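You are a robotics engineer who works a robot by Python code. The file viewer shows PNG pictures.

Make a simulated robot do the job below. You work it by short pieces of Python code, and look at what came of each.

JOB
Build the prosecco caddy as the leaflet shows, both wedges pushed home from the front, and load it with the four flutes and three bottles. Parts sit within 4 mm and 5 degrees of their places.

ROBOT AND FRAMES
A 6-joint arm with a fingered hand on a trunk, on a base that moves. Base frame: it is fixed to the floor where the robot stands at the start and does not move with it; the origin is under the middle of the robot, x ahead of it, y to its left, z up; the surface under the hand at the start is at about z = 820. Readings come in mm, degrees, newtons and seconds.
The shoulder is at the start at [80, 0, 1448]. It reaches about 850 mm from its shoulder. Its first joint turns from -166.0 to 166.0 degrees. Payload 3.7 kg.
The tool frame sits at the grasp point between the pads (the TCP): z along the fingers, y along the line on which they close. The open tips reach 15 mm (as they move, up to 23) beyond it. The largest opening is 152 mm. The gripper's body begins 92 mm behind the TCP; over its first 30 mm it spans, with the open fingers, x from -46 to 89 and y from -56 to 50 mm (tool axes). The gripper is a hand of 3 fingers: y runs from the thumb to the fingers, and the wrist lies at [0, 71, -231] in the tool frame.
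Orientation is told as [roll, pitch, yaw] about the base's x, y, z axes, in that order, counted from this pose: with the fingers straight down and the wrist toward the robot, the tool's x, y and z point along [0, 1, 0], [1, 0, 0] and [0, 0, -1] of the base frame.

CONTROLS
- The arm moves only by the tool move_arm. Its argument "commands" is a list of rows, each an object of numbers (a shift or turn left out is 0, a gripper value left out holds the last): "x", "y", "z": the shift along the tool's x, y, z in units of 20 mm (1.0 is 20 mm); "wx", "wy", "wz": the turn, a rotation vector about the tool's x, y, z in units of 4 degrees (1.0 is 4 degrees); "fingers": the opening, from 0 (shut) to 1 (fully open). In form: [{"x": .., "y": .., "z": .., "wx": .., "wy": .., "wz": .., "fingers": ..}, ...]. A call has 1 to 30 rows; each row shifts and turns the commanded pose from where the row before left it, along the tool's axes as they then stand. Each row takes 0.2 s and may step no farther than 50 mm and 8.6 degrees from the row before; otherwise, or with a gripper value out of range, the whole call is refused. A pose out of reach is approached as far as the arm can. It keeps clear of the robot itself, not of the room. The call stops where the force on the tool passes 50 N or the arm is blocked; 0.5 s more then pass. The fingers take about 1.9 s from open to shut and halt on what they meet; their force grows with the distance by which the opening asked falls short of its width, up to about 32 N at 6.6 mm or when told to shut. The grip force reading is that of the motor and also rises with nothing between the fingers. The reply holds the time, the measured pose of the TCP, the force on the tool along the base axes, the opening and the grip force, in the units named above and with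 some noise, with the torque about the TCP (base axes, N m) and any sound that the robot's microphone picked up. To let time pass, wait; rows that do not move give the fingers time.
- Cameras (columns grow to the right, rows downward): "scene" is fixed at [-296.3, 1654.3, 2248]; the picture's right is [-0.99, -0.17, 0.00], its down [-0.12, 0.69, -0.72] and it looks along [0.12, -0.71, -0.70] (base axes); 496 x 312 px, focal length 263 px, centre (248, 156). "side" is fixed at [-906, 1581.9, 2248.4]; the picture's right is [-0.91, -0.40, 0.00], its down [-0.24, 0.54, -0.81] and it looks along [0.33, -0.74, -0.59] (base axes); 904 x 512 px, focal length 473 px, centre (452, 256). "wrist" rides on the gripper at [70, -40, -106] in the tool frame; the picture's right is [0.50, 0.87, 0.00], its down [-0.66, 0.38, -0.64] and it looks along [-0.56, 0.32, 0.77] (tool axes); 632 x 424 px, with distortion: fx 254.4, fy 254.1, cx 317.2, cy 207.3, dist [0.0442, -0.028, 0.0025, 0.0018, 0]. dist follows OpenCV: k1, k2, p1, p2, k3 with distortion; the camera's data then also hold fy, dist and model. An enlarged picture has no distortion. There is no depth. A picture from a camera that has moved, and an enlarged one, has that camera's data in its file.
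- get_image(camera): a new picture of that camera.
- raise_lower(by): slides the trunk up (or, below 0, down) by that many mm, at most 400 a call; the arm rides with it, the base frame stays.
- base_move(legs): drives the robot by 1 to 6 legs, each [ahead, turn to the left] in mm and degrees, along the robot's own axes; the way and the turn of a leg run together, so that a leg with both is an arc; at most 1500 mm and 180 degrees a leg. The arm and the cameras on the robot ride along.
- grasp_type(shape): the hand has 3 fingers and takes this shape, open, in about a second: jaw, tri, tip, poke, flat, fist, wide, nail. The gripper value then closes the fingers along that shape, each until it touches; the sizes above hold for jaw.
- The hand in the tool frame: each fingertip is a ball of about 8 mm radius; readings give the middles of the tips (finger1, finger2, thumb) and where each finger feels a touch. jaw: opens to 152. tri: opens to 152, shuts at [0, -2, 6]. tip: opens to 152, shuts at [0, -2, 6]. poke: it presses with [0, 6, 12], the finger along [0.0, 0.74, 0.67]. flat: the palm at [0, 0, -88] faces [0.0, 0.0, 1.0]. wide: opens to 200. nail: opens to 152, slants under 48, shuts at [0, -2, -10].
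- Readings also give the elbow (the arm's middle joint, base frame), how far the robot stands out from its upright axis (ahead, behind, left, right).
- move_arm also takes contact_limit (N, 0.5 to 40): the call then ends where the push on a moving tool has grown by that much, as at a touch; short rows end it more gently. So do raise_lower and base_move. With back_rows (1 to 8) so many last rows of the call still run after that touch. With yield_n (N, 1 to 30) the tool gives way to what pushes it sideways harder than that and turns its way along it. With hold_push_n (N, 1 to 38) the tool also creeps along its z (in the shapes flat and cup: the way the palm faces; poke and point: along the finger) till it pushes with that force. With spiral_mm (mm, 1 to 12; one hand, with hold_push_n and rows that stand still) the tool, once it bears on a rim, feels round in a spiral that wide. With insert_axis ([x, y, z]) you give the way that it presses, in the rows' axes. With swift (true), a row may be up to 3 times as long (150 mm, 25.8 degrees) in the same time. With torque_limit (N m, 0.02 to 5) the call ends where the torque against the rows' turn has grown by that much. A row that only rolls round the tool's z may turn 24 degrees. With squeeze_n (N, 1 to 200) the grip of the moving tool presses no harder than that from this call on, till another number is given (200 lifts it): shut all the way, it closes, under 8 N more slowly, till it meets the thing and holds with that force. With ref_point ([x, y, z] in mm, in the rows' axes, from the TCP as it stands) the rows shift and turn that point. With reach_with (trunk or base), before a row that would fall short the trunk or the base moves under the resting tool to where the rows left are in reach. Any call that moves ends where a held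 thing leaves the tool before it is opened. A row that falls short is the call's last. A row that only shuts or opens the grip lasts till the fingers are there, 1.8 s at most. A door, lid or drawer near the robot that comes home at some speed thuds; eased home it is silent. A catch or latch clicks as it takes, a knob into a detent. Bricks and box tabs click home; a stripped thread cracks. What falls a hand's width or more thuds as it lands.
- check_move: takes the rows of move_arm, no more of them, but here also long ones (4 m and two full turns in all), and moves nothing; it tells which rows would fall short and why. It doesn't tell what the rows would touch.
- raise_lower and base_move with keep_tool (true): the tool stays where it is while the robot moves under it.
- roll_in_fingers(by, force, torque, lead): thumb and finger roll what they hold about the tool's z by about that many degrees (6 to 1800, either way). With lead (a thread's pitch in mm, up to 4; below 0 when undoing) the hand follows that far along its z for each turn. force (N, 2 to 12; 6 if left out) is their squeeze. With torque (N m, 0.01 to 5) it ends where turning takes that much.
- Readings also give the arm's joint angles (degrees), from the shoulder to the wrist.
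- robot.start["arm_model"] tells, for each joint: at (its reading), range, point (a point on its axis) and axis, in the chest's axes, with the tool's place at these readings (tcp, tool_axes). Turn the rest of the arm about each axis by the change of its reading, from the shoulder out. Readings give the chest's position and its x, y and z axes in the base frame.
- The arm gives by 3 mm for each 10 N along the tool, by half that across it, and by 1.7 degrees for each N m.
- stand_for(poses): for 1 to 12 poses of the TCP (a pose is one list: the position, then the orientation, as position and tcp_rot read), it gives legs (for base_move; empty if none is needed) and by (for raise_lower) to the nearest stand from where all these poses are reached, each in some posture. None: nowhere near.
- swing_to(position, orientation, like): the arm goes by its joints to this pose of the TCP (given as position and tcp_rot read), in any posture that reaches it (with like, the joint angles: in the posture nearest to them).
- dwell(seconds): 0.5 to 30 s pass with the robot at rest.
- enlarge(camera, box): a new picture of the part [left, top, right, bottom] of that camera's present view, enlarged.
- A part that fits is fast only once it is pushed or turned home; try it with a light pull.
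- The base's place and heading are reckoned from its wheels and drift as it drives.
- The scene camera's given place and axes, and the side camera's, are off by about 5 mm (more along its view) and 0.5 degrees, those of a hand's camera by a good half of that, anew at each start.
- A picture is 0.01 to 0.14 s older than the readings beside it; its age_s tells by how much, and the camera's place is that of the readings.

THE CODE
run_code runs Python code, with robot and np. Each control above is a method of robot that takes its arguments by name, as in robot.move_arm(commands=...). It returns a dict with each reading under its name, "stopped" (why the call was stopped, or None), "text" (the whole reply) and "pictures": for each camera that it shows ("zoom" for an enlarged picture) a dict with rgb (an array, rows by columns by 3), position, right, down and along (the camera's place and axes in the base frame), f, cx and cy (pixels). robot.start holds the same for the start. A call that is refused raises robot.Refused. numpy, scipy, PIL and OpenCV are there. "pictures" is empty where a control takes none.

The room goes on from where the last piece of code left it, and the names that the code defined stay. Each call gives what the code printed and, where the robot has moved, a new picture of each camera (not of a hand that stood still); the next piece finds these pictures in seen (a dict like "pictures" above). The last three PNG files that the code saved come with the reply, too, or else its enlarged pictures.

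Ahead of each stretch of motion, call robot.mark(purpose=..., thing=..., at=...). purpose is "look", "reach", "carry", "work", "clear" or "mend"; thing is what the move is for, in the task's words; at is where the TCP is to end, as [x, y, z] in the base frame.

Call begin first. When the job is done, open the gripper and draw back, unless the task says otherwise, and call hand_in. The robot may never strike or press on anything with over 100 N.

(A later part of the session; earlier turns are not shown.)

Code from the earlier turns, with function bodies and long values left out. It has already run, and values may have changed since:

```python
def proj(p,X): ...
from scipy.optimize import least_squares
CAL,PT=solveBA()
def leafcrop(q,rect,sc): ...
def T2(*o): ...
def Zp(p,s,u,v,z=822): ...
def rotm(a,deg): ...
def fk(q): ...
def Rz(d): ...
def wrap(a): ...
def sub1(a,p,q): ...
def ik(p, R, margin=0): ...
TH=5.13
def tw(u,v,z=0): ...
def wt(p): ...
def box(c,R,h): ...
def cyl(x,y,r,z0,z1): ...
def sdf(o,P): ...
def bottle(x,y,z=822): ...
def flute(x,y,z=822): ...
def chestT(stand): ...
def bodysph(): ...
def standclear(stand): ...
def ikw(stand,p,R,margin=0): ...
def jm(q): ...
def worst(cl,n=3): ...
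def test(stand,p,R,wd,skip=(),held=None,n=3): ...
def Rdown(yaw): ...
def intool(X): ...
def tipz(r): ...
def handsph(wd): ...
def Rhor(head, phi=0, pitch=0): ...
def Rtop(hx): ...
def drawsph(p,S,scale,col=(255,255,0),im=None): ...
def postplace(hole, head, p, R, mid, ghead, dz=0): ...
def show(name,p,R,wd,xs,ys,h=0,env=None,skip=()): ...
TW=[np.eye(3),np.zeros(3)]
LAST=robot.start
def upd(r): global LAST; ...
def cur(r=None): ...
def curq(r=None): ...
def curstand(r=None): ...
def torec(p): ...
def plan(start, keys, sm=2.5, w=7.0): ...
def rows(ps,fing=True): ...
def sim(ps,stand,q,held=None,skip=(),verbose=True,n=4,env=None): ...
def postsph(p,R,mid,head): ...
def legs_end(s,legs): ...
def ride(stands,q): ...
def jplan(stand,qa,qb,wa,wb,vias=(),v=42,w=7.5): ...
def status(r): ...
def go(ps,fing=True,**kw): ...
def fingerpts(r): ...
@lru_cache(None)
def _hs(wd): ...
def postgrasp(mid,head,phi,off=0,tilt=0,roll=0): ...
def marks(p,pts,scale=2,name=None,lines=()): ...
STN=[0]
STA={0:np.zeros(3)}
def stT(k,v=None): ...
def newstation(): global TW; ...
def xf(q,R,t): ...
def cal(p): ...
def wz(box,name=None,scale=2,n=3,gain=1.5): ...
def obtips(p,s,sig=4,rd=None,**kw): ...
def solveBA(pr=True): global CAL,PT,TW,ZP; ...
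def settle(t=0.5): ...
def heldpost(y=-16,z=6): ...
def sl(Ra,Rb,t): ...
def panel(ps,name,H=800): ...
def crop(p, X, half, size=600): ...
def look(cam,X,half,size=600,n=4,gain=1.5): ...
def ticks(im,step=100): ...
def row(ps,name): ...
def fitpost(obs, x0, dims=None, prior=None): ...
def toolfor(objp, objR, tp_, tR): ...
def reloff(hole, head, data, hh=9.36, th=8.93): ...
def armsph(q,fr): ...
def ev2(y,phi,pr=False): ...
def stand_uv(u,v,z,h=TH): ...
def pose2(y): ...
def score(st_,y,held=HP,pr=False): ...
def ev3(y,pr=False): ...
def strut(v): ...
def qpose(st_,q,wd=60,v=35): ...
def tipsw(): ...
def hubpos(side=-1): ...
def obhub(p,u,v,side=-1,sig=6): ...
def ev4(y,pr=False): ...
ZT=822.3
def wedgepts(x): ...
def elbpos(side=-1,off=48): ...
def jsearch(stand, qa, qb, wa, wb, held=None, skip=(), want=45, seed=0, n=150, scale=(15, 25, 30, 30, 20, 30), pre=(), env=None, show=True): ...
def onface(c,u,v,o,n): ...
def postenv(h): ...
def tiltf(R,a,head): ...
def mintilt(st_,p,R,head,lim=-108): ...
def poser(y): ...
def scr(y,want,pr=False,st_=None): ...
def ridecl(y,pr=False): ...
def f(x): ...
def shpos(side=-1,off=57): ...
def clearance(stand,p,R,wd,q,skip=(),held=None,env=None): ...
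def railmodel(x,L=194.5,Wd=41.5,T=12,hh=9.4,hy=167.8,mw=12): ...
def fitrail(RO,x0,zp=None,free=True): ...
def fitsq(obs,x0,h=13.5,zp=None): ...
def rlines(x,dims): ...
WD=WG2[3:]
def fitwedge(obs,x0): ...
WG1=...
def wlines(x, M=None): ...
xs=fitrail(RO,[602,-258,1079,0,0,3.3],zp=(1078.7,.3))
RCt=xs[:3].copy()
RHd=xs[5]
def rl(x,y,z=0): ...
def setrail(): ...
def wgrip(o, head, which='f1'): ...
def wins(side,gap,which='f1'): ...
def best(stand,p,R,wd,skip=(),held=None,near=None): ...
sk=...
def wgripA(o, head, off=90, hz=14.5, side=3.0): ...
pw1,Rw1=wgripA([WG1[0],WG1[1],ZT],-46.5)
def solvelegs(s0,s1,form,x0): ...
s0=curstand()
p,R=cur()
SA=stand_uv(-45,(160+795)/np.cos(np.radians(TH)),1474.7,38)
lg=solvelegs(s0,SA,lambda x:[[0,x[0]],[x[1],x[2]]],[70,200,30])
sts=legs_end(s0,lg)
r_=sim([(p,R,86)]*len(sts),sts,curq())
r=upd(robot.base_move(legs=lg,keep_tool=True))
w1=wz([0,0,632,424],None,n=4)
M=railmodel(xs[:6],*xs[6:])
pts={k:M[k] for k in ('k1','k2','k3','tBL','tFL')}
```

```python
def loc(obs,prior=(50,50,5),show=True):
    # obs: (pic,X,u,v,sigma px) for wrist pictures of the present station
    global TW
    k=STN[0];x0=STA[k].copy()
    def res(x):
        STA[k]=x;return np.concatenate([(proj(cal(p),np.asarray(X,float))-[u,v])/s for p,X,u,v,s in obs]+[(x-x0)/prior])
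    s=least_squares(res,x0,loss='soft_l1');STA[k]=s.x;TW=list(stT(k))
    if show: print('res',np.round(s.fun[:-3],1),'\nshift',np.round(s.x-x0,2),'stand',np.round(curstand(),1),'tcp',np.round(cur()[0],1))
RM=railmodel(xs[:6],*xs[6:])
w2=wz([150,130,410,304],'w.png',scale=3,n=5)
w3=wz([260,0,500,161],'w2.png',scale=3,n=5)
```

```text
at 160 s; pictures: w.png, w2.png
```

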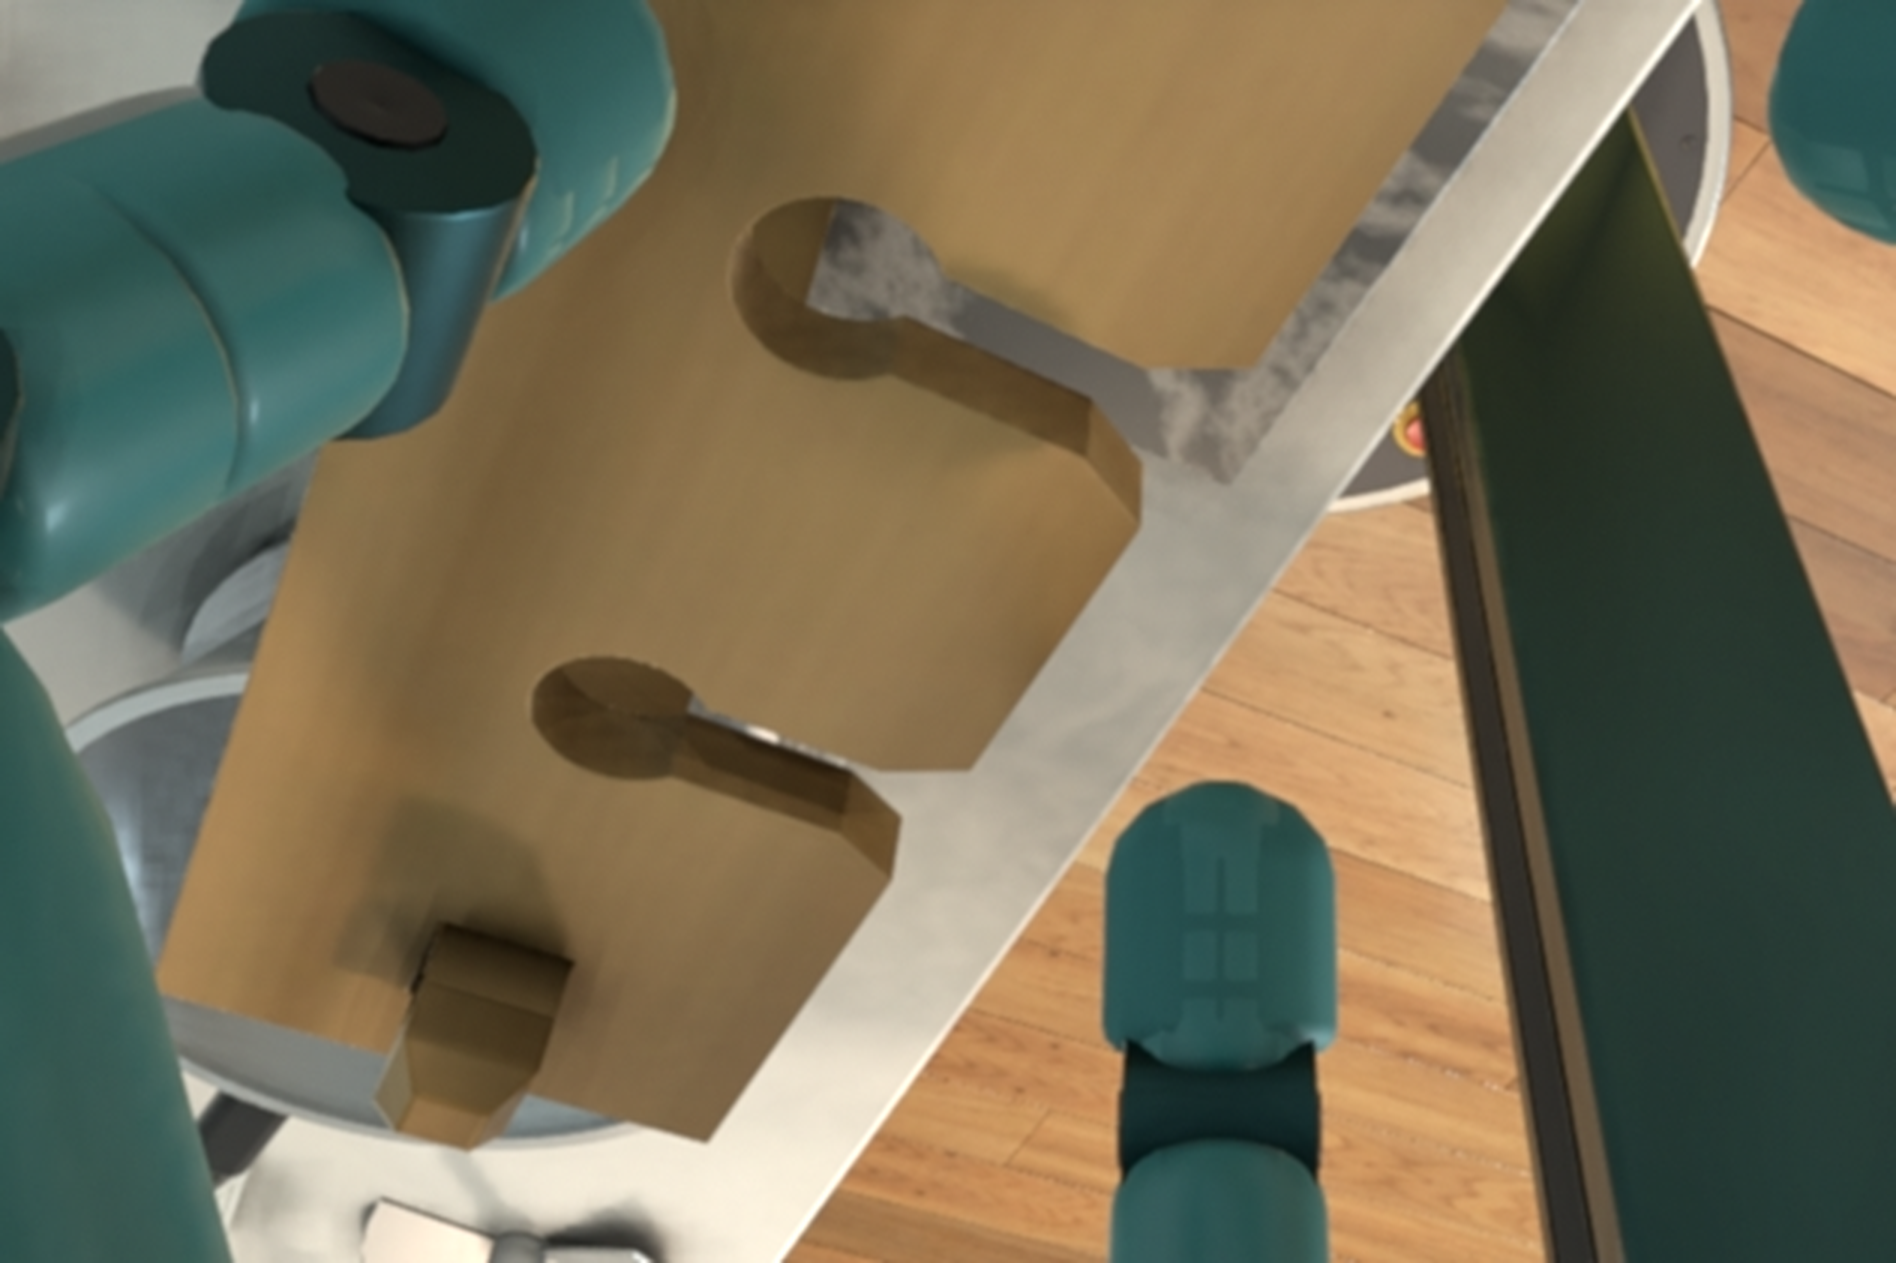

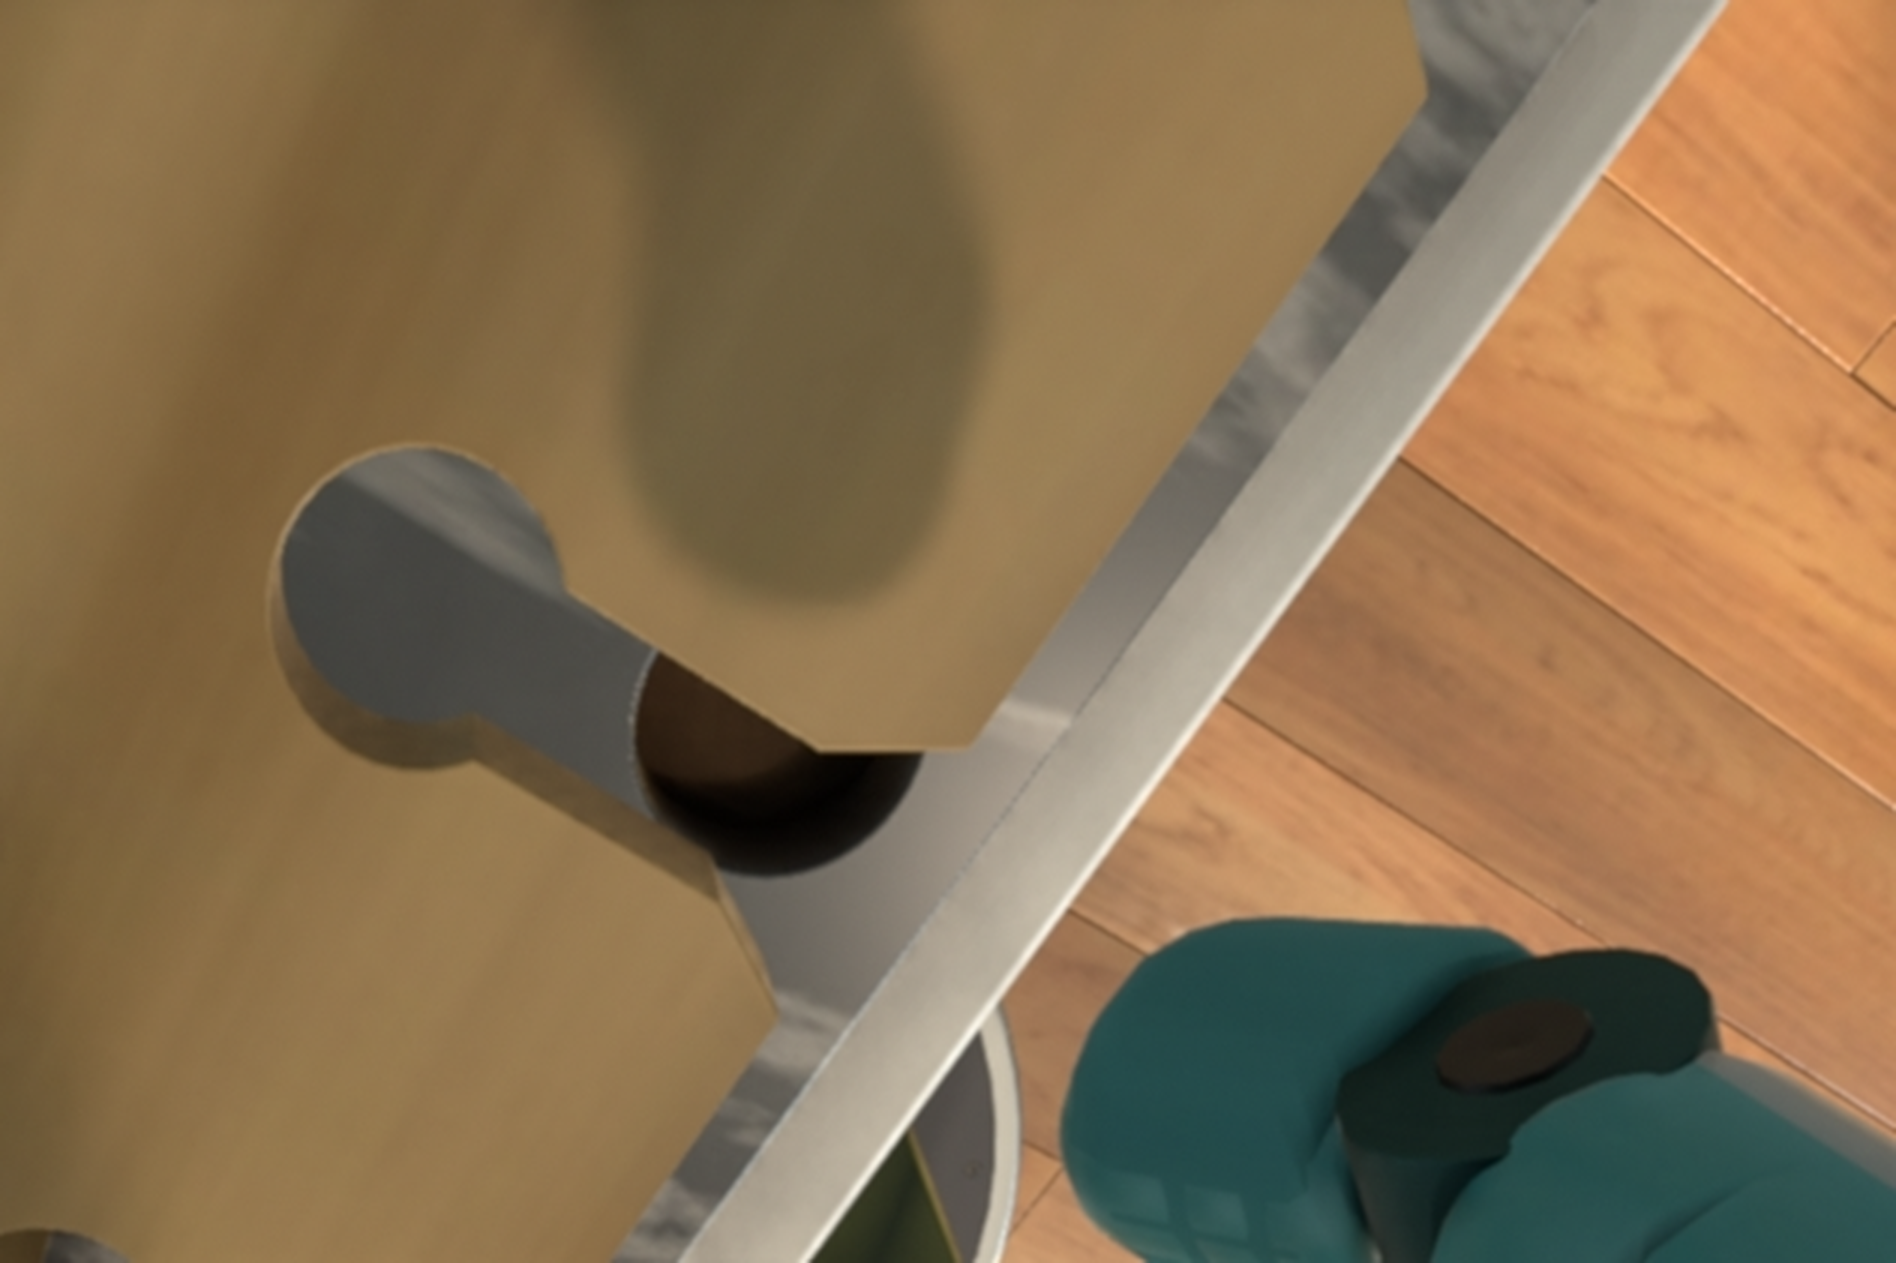

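```python
def O(p,s,sig=1.5,M=None,**kw): return [(p,(M or RM)[k],u/s,v/s,sig) for k,(u,v) in kw.items()]
loc(O(w2,3,tFL=(708,1141),m1lt=(892,879),m1rt=(970,769),m2lt=(1140,524),m2rt=(1255,367),hLFR=(574,962),hLBR=(442,922))+O(w3,3,m3lt=(777,1021),m3rt=(971,746),m4lt=(1428,95)))
for nm,(pic,uv) in dict(k3=(w3,(416,606)),k2=(w2,(838,287)),k1=(w2,(614,716)),s3l=(w3,(475,760)),s3r=(w3,(568,595)),e3l=(w3,(718,901)),e3r=(w3,(820,751))).items():
    X=Zp(pic,3,*uv,RCt[2]);print(nm,np.round(Rz(-RHd)@(X-RCt),1))
S=curstand();q0=curq()
qp=best(S,pw1,Rw1,40,sk,near=np.array([60,33,34,-36,-87,-57]));print(qp)
for dz,dx,dy in ((40,0,0),(60,0,0),(60,10,15),(80,10,25)):
    print(dz,dx,dy);test(S,pw1+[dx,dy,dz],Rw1,40,sk)
```

```text
res [ 0.2 -0.5  0.2 -0.5 -0.  -0.4  0.4 -0.3 -0.5 -0.3  0.6 -1.5  0.4 -1.6  0.6 -1.  -1.   1.1 -0.4  0.6] 
shift [ 9.42 -5.2  -1.82] stand [ 279.1  108.6   39.  1474.3] tcp [ 577.5 -262.7 1136. ]
k3 [  0.7 -36.5   0. ]
k2 [ 0.4 36.   0. ]
k1 [  1.  108.7   0. ]
s3l [ -8.6 -29.    0. ]
s3r [ -8.8 -42.7   0. ]
e3l [-31.6 -29.1   0. ]
e3r [-31.8 -42.9   0. ]
(array([ 61.55,  34.3 ,  31.59, -36.1 , -85.71, -56.8 ]), np.float64(29.594290162596177), np.float64(19.97426241030825), ('plate', 'fing'))
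40 0 0
   [ 62.  28.  52. -36. -98. -65.] jm 18 [(('postL', 'hand'), 24), (('rail', 'hand'), 34), (('plate', 'fing'), 39)]
60 0 0
   [  62.   27.   59.  -37. -102.  -69.] jm 14 [(('rail', 'hand'), 16), (('postL', 'hand'), 24), (('tenL', 'hand'), 51)]
60 10 15
   [  59.   28.   57.  -36. -103.  -66.] jm 13 [(('rail', 'hand'), 29), (('postL', 'hand'), 42), (('plate', 'fing'), 60)]
80 10 25
   [  58.   27.   64.  -37. -108.  -69.] jm 8 [(('rail', 'hand'), 29), (('postL', 'hand'), 50), (('tenL', 'hand'), 66)]
at 160 s; pictures: none, as the robot has not moved
```

```python
ph=pw1+[6,9,45];qh=best(S,ph,Rw1,44,sk,near=qp[0])[0]
pa=cur()[0]
V=jsearch(S,q0,qh,86,44,want=40,n=260,skip=('wedge1',))
keys=jplan(S,q0,qh,86,44,V,v=42)
keys[-1]=(ph,Rw1,44,20)
ps=plan((*cur(),86),keys,sm=1.5);r_=sim(ps,S,q0,skip=('wedge1',),n=6)
print(np.round([p for p,_,_ in ps][::3]));print(np.round(r_['qs'][::3]))
```

```text
cost 620 [[90.0, 33.0, 102.0, 75.0, -99.0, 64.0], [77.0, 32.0, 63.0, -10.0, -98.0, 38.0]]
  rows 37 max step 7 jm 5 min|q5| 99 q0 [ 107.   38.   93.   40. -110.  130.] q1 [ 60.  29.  53. -36. -99. -65.]
   [('postL/hand', 34, 37), ('rail/hand', 35, 37), ('rail/fing', 36, 7), ('tenL/arm', 44, 22), ('postL/fing', 45, 37), ('plate/fing', 46, 37)]
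[[ 577. -263. 1136.]
 [ 617. -259. 1142.]
 [ 672. -252. 1146.]
 [ 725. -243. 1136.]
 [ 761. -235. 1104.]
 [ 778. -227. 1065.]
 [ 784. -214. 1027.]
 [ 784. -195.  994.]
 [ 780. -171.  964.]
 [ 771. -143.  938.]
 [ 756. -113.  916.]
 [ 736.  -83.  899.]
 [ 711.  -55.  889.]]
[[ 107.   38.   93.   40. -110.  130.]
 [ 104.   37.   94.   44. -109.  120.]
 [ 100.   36.   94.   48. -106.  104.]
 [  95.   34.   92.   46. -104.   84.]
 [  89.   33.   86.   37. -102.   64.]
 [  84.   32.   80.   25. -100.   46.]
 [  80.   32.   75.   13. -100.   30.]
 [  76.   31.   69.    2.  -99.   15.]
 [  73.   31.   65.   -8.  -99.   -0.]
 [  69.   30.   61.  -17.  -99.  -16.]
 [  66.   30.   58.  -24.  -99.  -31.]
 [  63.   29.   55.  -31.  -99.  -47.]
 [  61.   29.   53.  -36.  -99.  -63.]]
at 160 s; pictures: none, as the robot has not moved
```

```python
robot.mark(purpose='reach',thing='wedge',at=torec(pw1))
go(ps,squeeze_n=10);settle()
W1=np.array([708,-72,832.])
ww=look('wrist',W1,45,900,n=6);a1=look('side',W1+[0,0,30],70,900,n=6)
row([marks(ww,{},1,lines=wlines(WG1)),a1['rgb']],'a.png');row([ww],'b.png')
```

```text
stop: None | p [707.2 -52.  889. ] rot [ 0.  -0.1 43.6] w 44.2 g 0.0 F [-0.2, 0.6, -0.6] T [-0.01, 0.03, -0.02] q [ 60.  28.  53. -36. -99. -65.] stand [ 278.7  108.6   39.  1474.3]
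  err [-0.5 -0.1  1.2] [ 0.1 -0.1  0.1]
stop: None | p [707.4 -52.  888.9] rot [-0.  -0.1 43.5] w 44.2 g 0.0 F [-0.2, -0.7, -0.3] T [-0.02, 0.02, 0.0] q [ 60.  28.  53. -36. -99. -65.] stand [ 278.9  108.6   39.  1474.3]
at 169 s; pictures: scene, wrist, side, a.png, b.png
```

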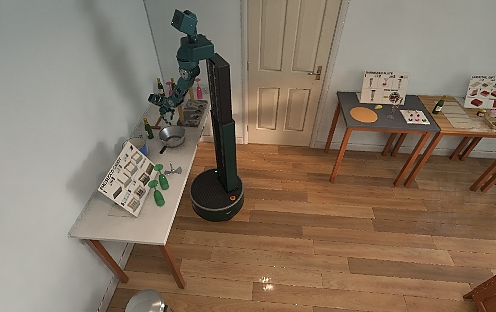

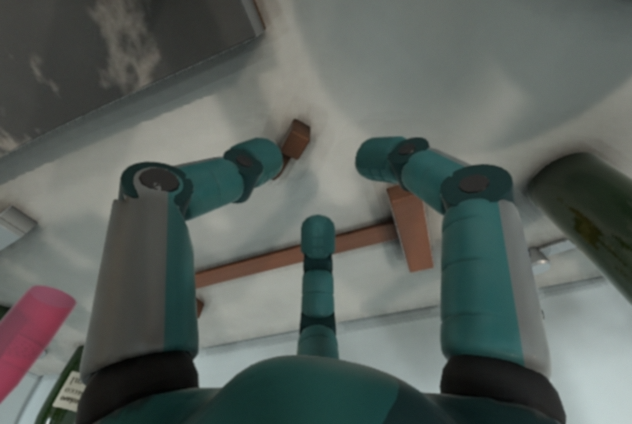

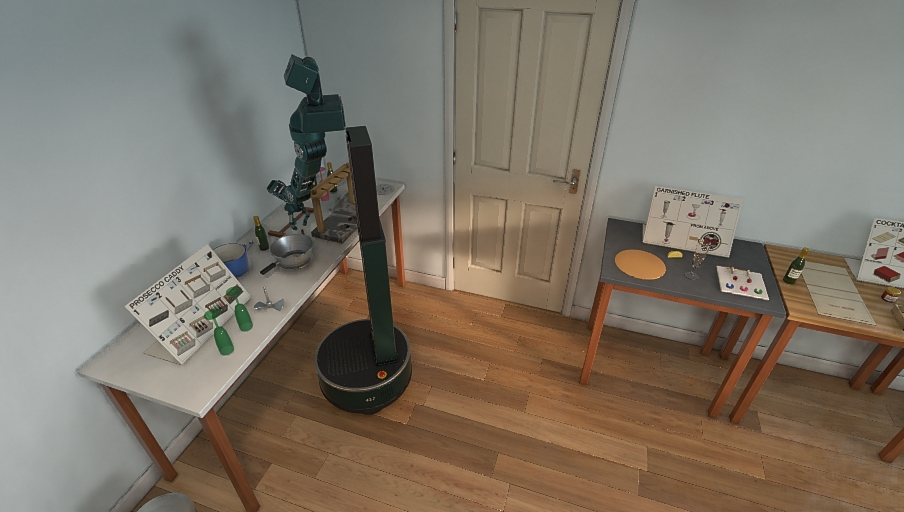

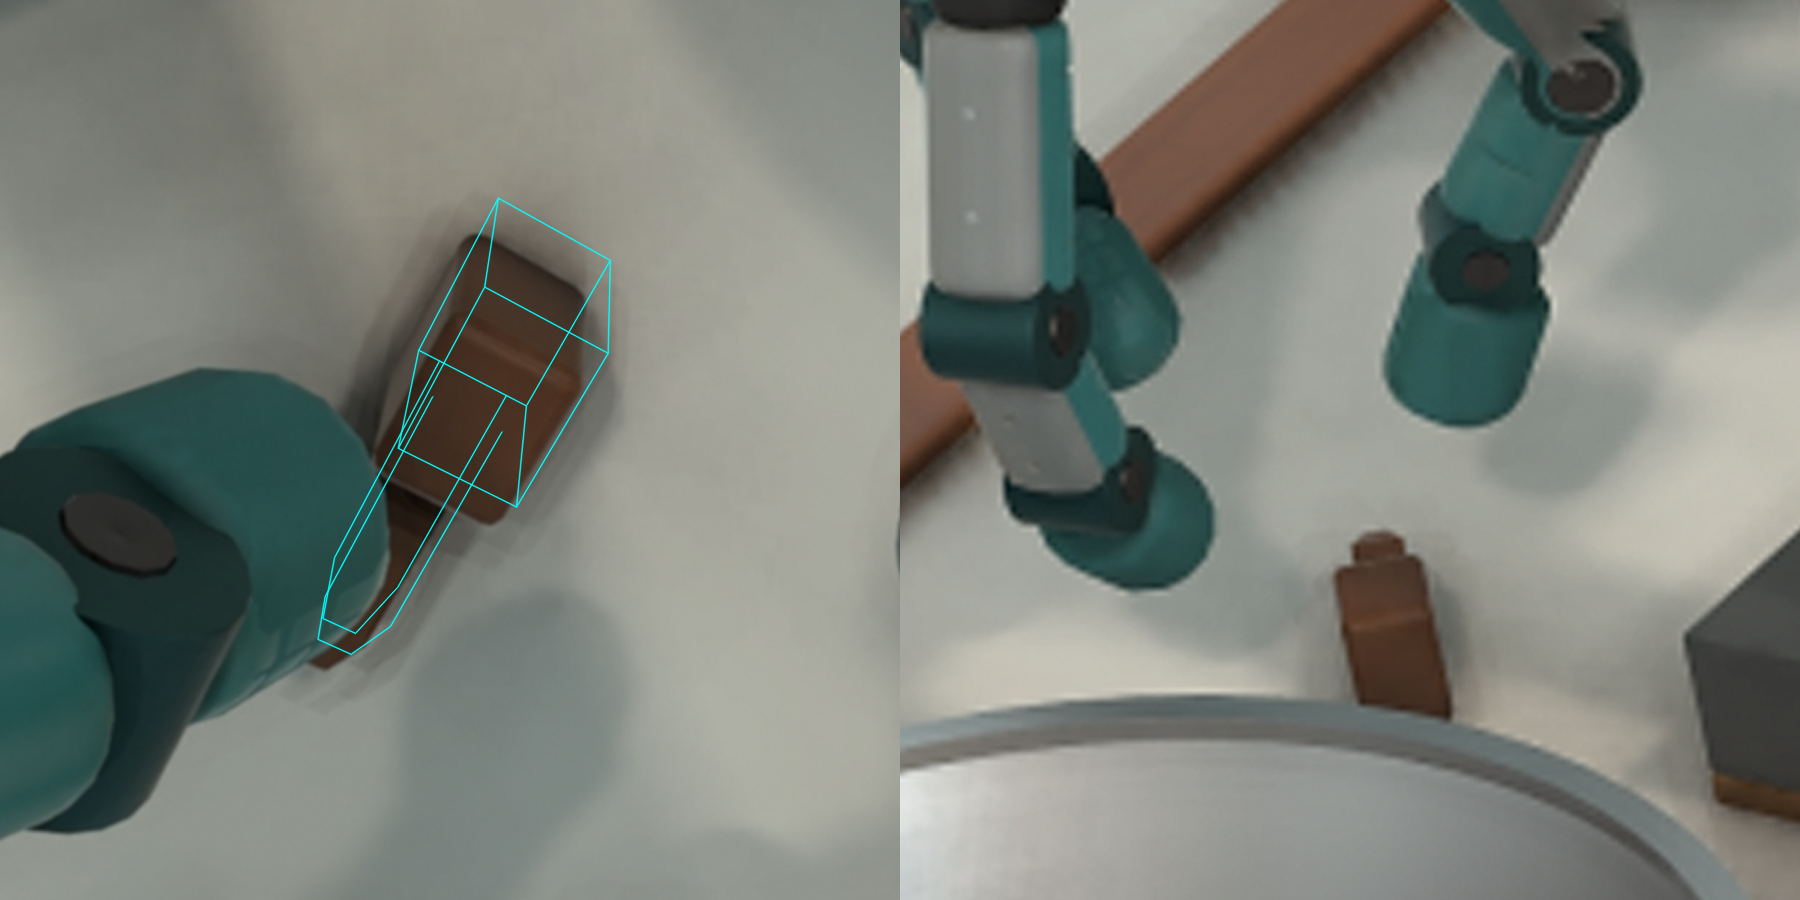

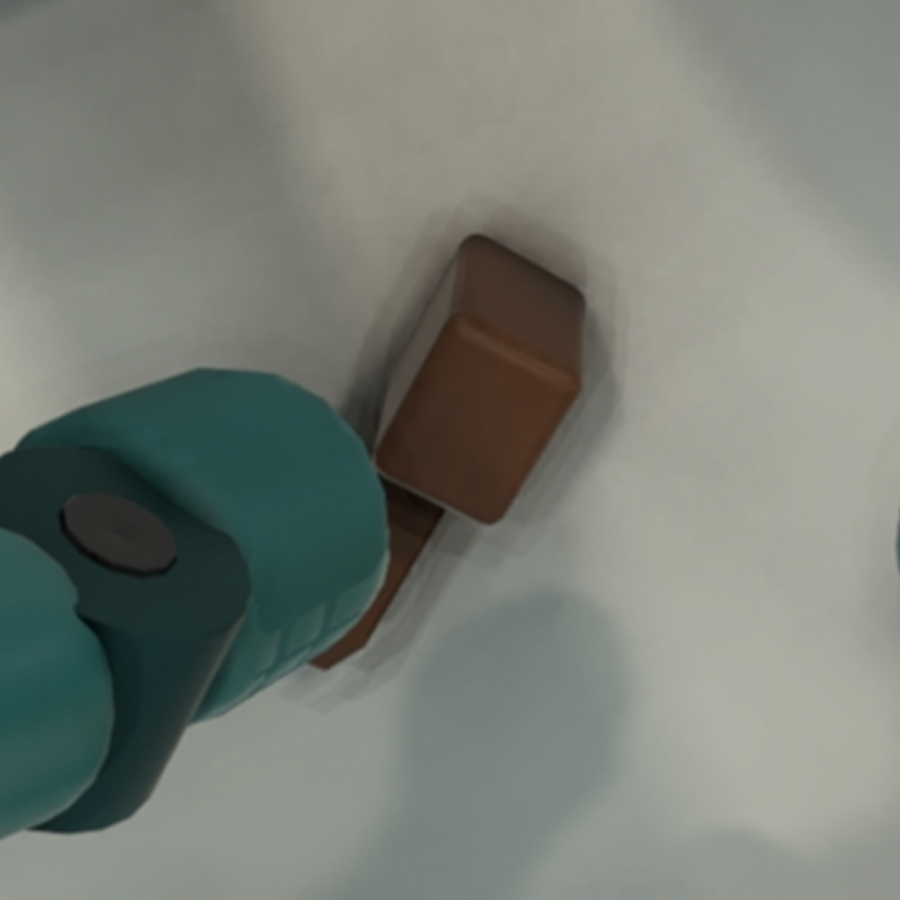

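```python
wo=[(ww,dict(ntb=(457,312),ftb=(583,378),ntf=(373,464),ftf=(494,527),nbb=(470,230),fbb=(586,293)))]
WG1b=fitwedge(wo,WG1[:3]);print(WG1b[:3])
def res(x):
    M=wedgepts(np.r_[x[:3],WD]);return np.concatenate([(proj(cal(p),M[k]+[0,0,x[3]])-uv)/3 for p,d in wo for k,uv in d.items()])
print(least_squares(res,np.r_[WG1b[:3],0]).x)
row([marks(ww,{},1,lines=wlines(WG1b))],'a.png')
print(fingerpts(17),fingerpts(30))
```

```text
[ 0.4  0.3 -0.7  0.1  0.2  2.4 -0.9  0.6  1.4 -2.5 -0.2 -3. ]
[707.14 -72.45 -46.28]
[708.79 -73.37 -46.74  -3.82]
[[ 58.73 -39.91]
 [ 34.69 -12.36]
 [ 17.     6.  ]] [[ 62.67 -42.67]
 [ 44.07 -13.47]
 [ 30.     6.  ]]
at 169 s; pictures: a.png
```

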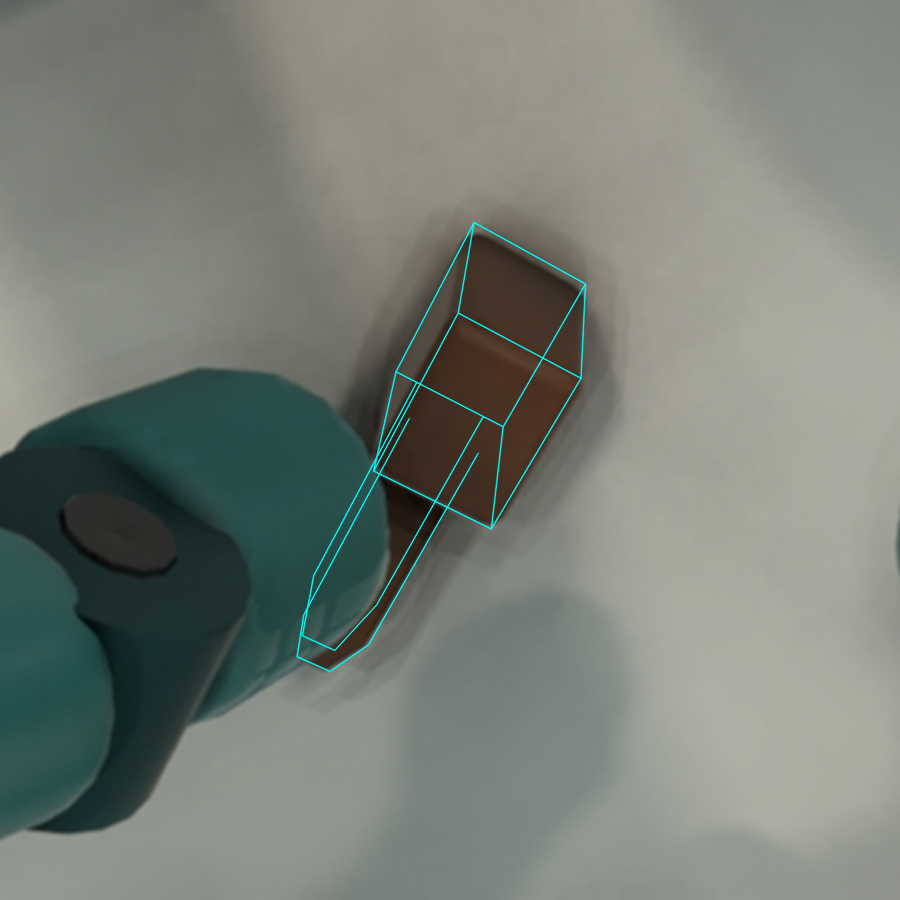

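```python
pw1,Rw1=wgripA([WG1b[0],WG1b[1],ZT],-46.4,hz=14.0)
ps=plan((*cur(),44),[(pw1+[0,0,20],Rw1,40,14),(pw1,Rw1,36,9)],sm=1.5)
go(ps);settle()
ww=look('wrist',W1,45,900,n=6);a1=look('side',W1+[0,0,10],50,900,n=6)
row([marks(ww,{},1,lines=wlines(WG1b)),a1['rgb']],'a.png');print(LAST['fingertips'])
```

```text
stop: None | p [702.3 -64.6 840.8] rot [ 0.2  0.2 43.7] w 36.6 g 0.0 F [-0.4, 0.1, -1.2] T [0.02, 0.0, 0.01] q [ 62.  37.  25. -36. -83. -55.] stand [ 279.   108.8   39.  1474.3]
  err [-0.8 -0.7 -1.5] [0.  0.3 0.1]
stop: None | p [702.7 -65.  841.1] rot [ 0.2  0.2 43.7] w 36.6 g 0.2 F [-0.1, 0.2, -0.2] T [0.01, -0.01, 0.02] q [ 62.  37.  26. -36. -83. -55.] stand [ 278.9  108.7   39.  1474.3]
[[22.8, 13.2, 6.3], [-22.9, 12.4, 6.1], [-0.3, -26.2, 5.9]]
at 171 s; pictures: scene, wrist, side, a.png
```

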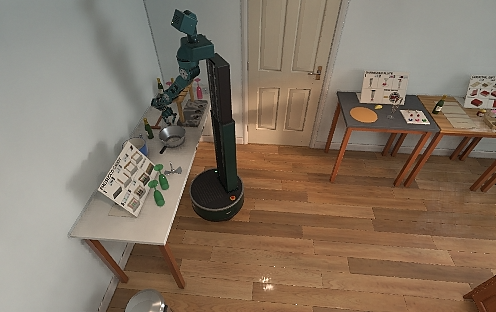

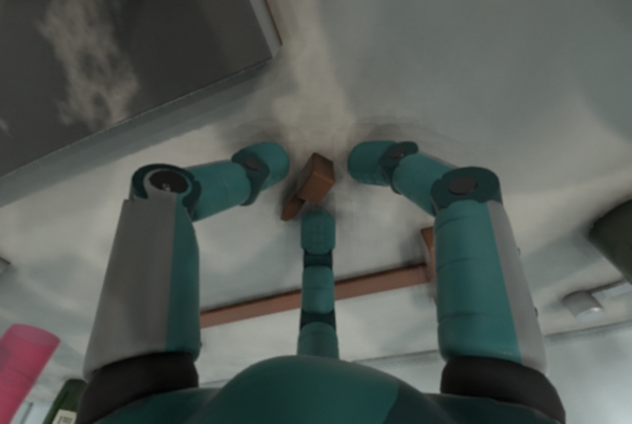

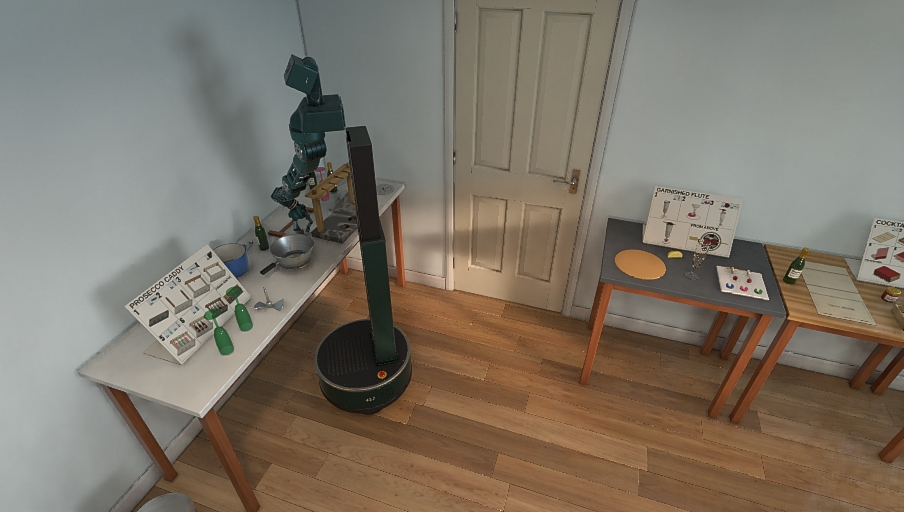

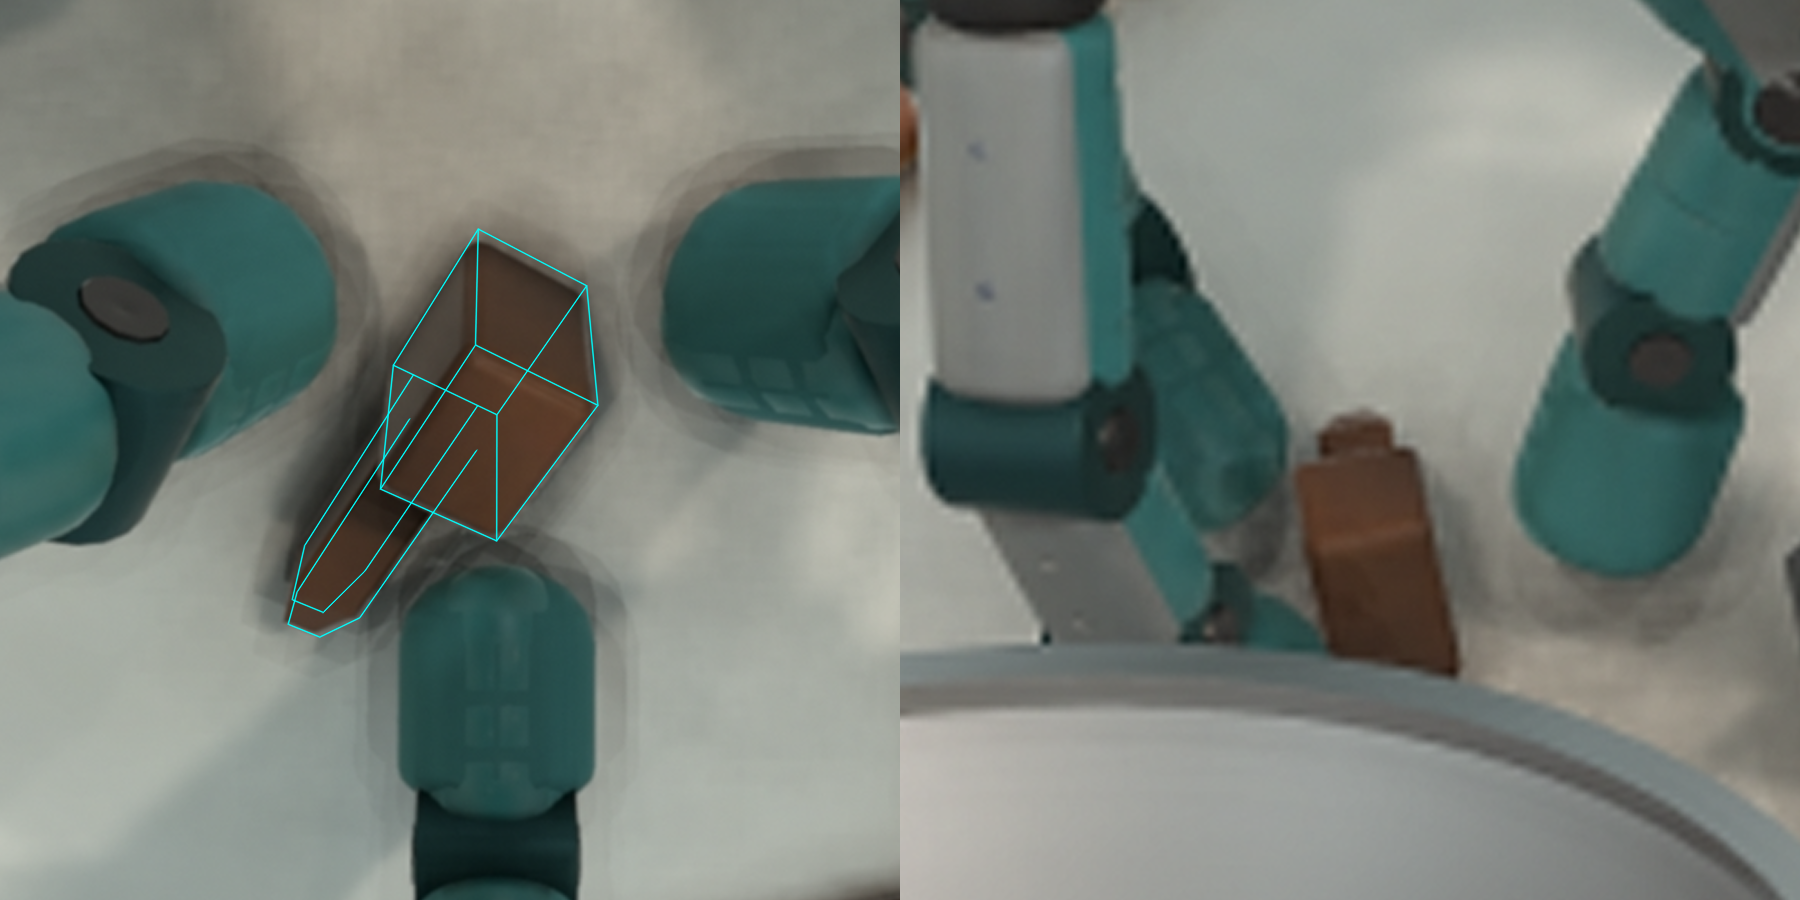

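```python
p,R=cur();d=R.T@np.array([0.7,0,1.5])/20
r=upd(robot.move_arm(commands=[{'x':float(d[0]),'y':float(d[1]),'z':float(d[2])},{'fingers':0}],squeeze_n=7.5));status(r);settle(0.7)
print(LAST['fingertips'],LAST.get('touch'))
ww=look('wrist',W1,45,900,n=6);a1=look('side',W1+[0,0,10],50,900,n=6)
row([marks(ww,{},1,lines=wlines(WG1b)),a1['rgb']],'a.png');row([ww],'b.png')
```

```text
stop: None | p [704.7 -65.  843.4] rot [ 0.2  0.2 43.7] w 17.3 g 7.5 F [0.3, -0.2, -0.7] T [-0.01, 0.0, 0.01] q [ 62.  37.  27. -36. -84. -56.] stand [ 279.   108.5   39.  1474.3]
stop: None | p [704.7 -65.  843.5] rot [ 0.2  0.2 43.7] w 17.3 g 7.3 F [-0.5, 0.1, 1.3] T [0.01, -0.01, -0.05] q [ 62.  37.  27. -36. -84. -56.] stand [ 279.   108.6   39.  1474.3]
[[12.9, 7.3, 6.5], [-13.7, 7.3, 6.4], [-0.5, -16.6, 6.3]] [[8.8, 4.1, 6.3], [-9.8, 4.2, 5.7], [0.3, -9.8, 6.7]]
at 174 s; pictures: scene, wrist, side, a.png, b.png
```

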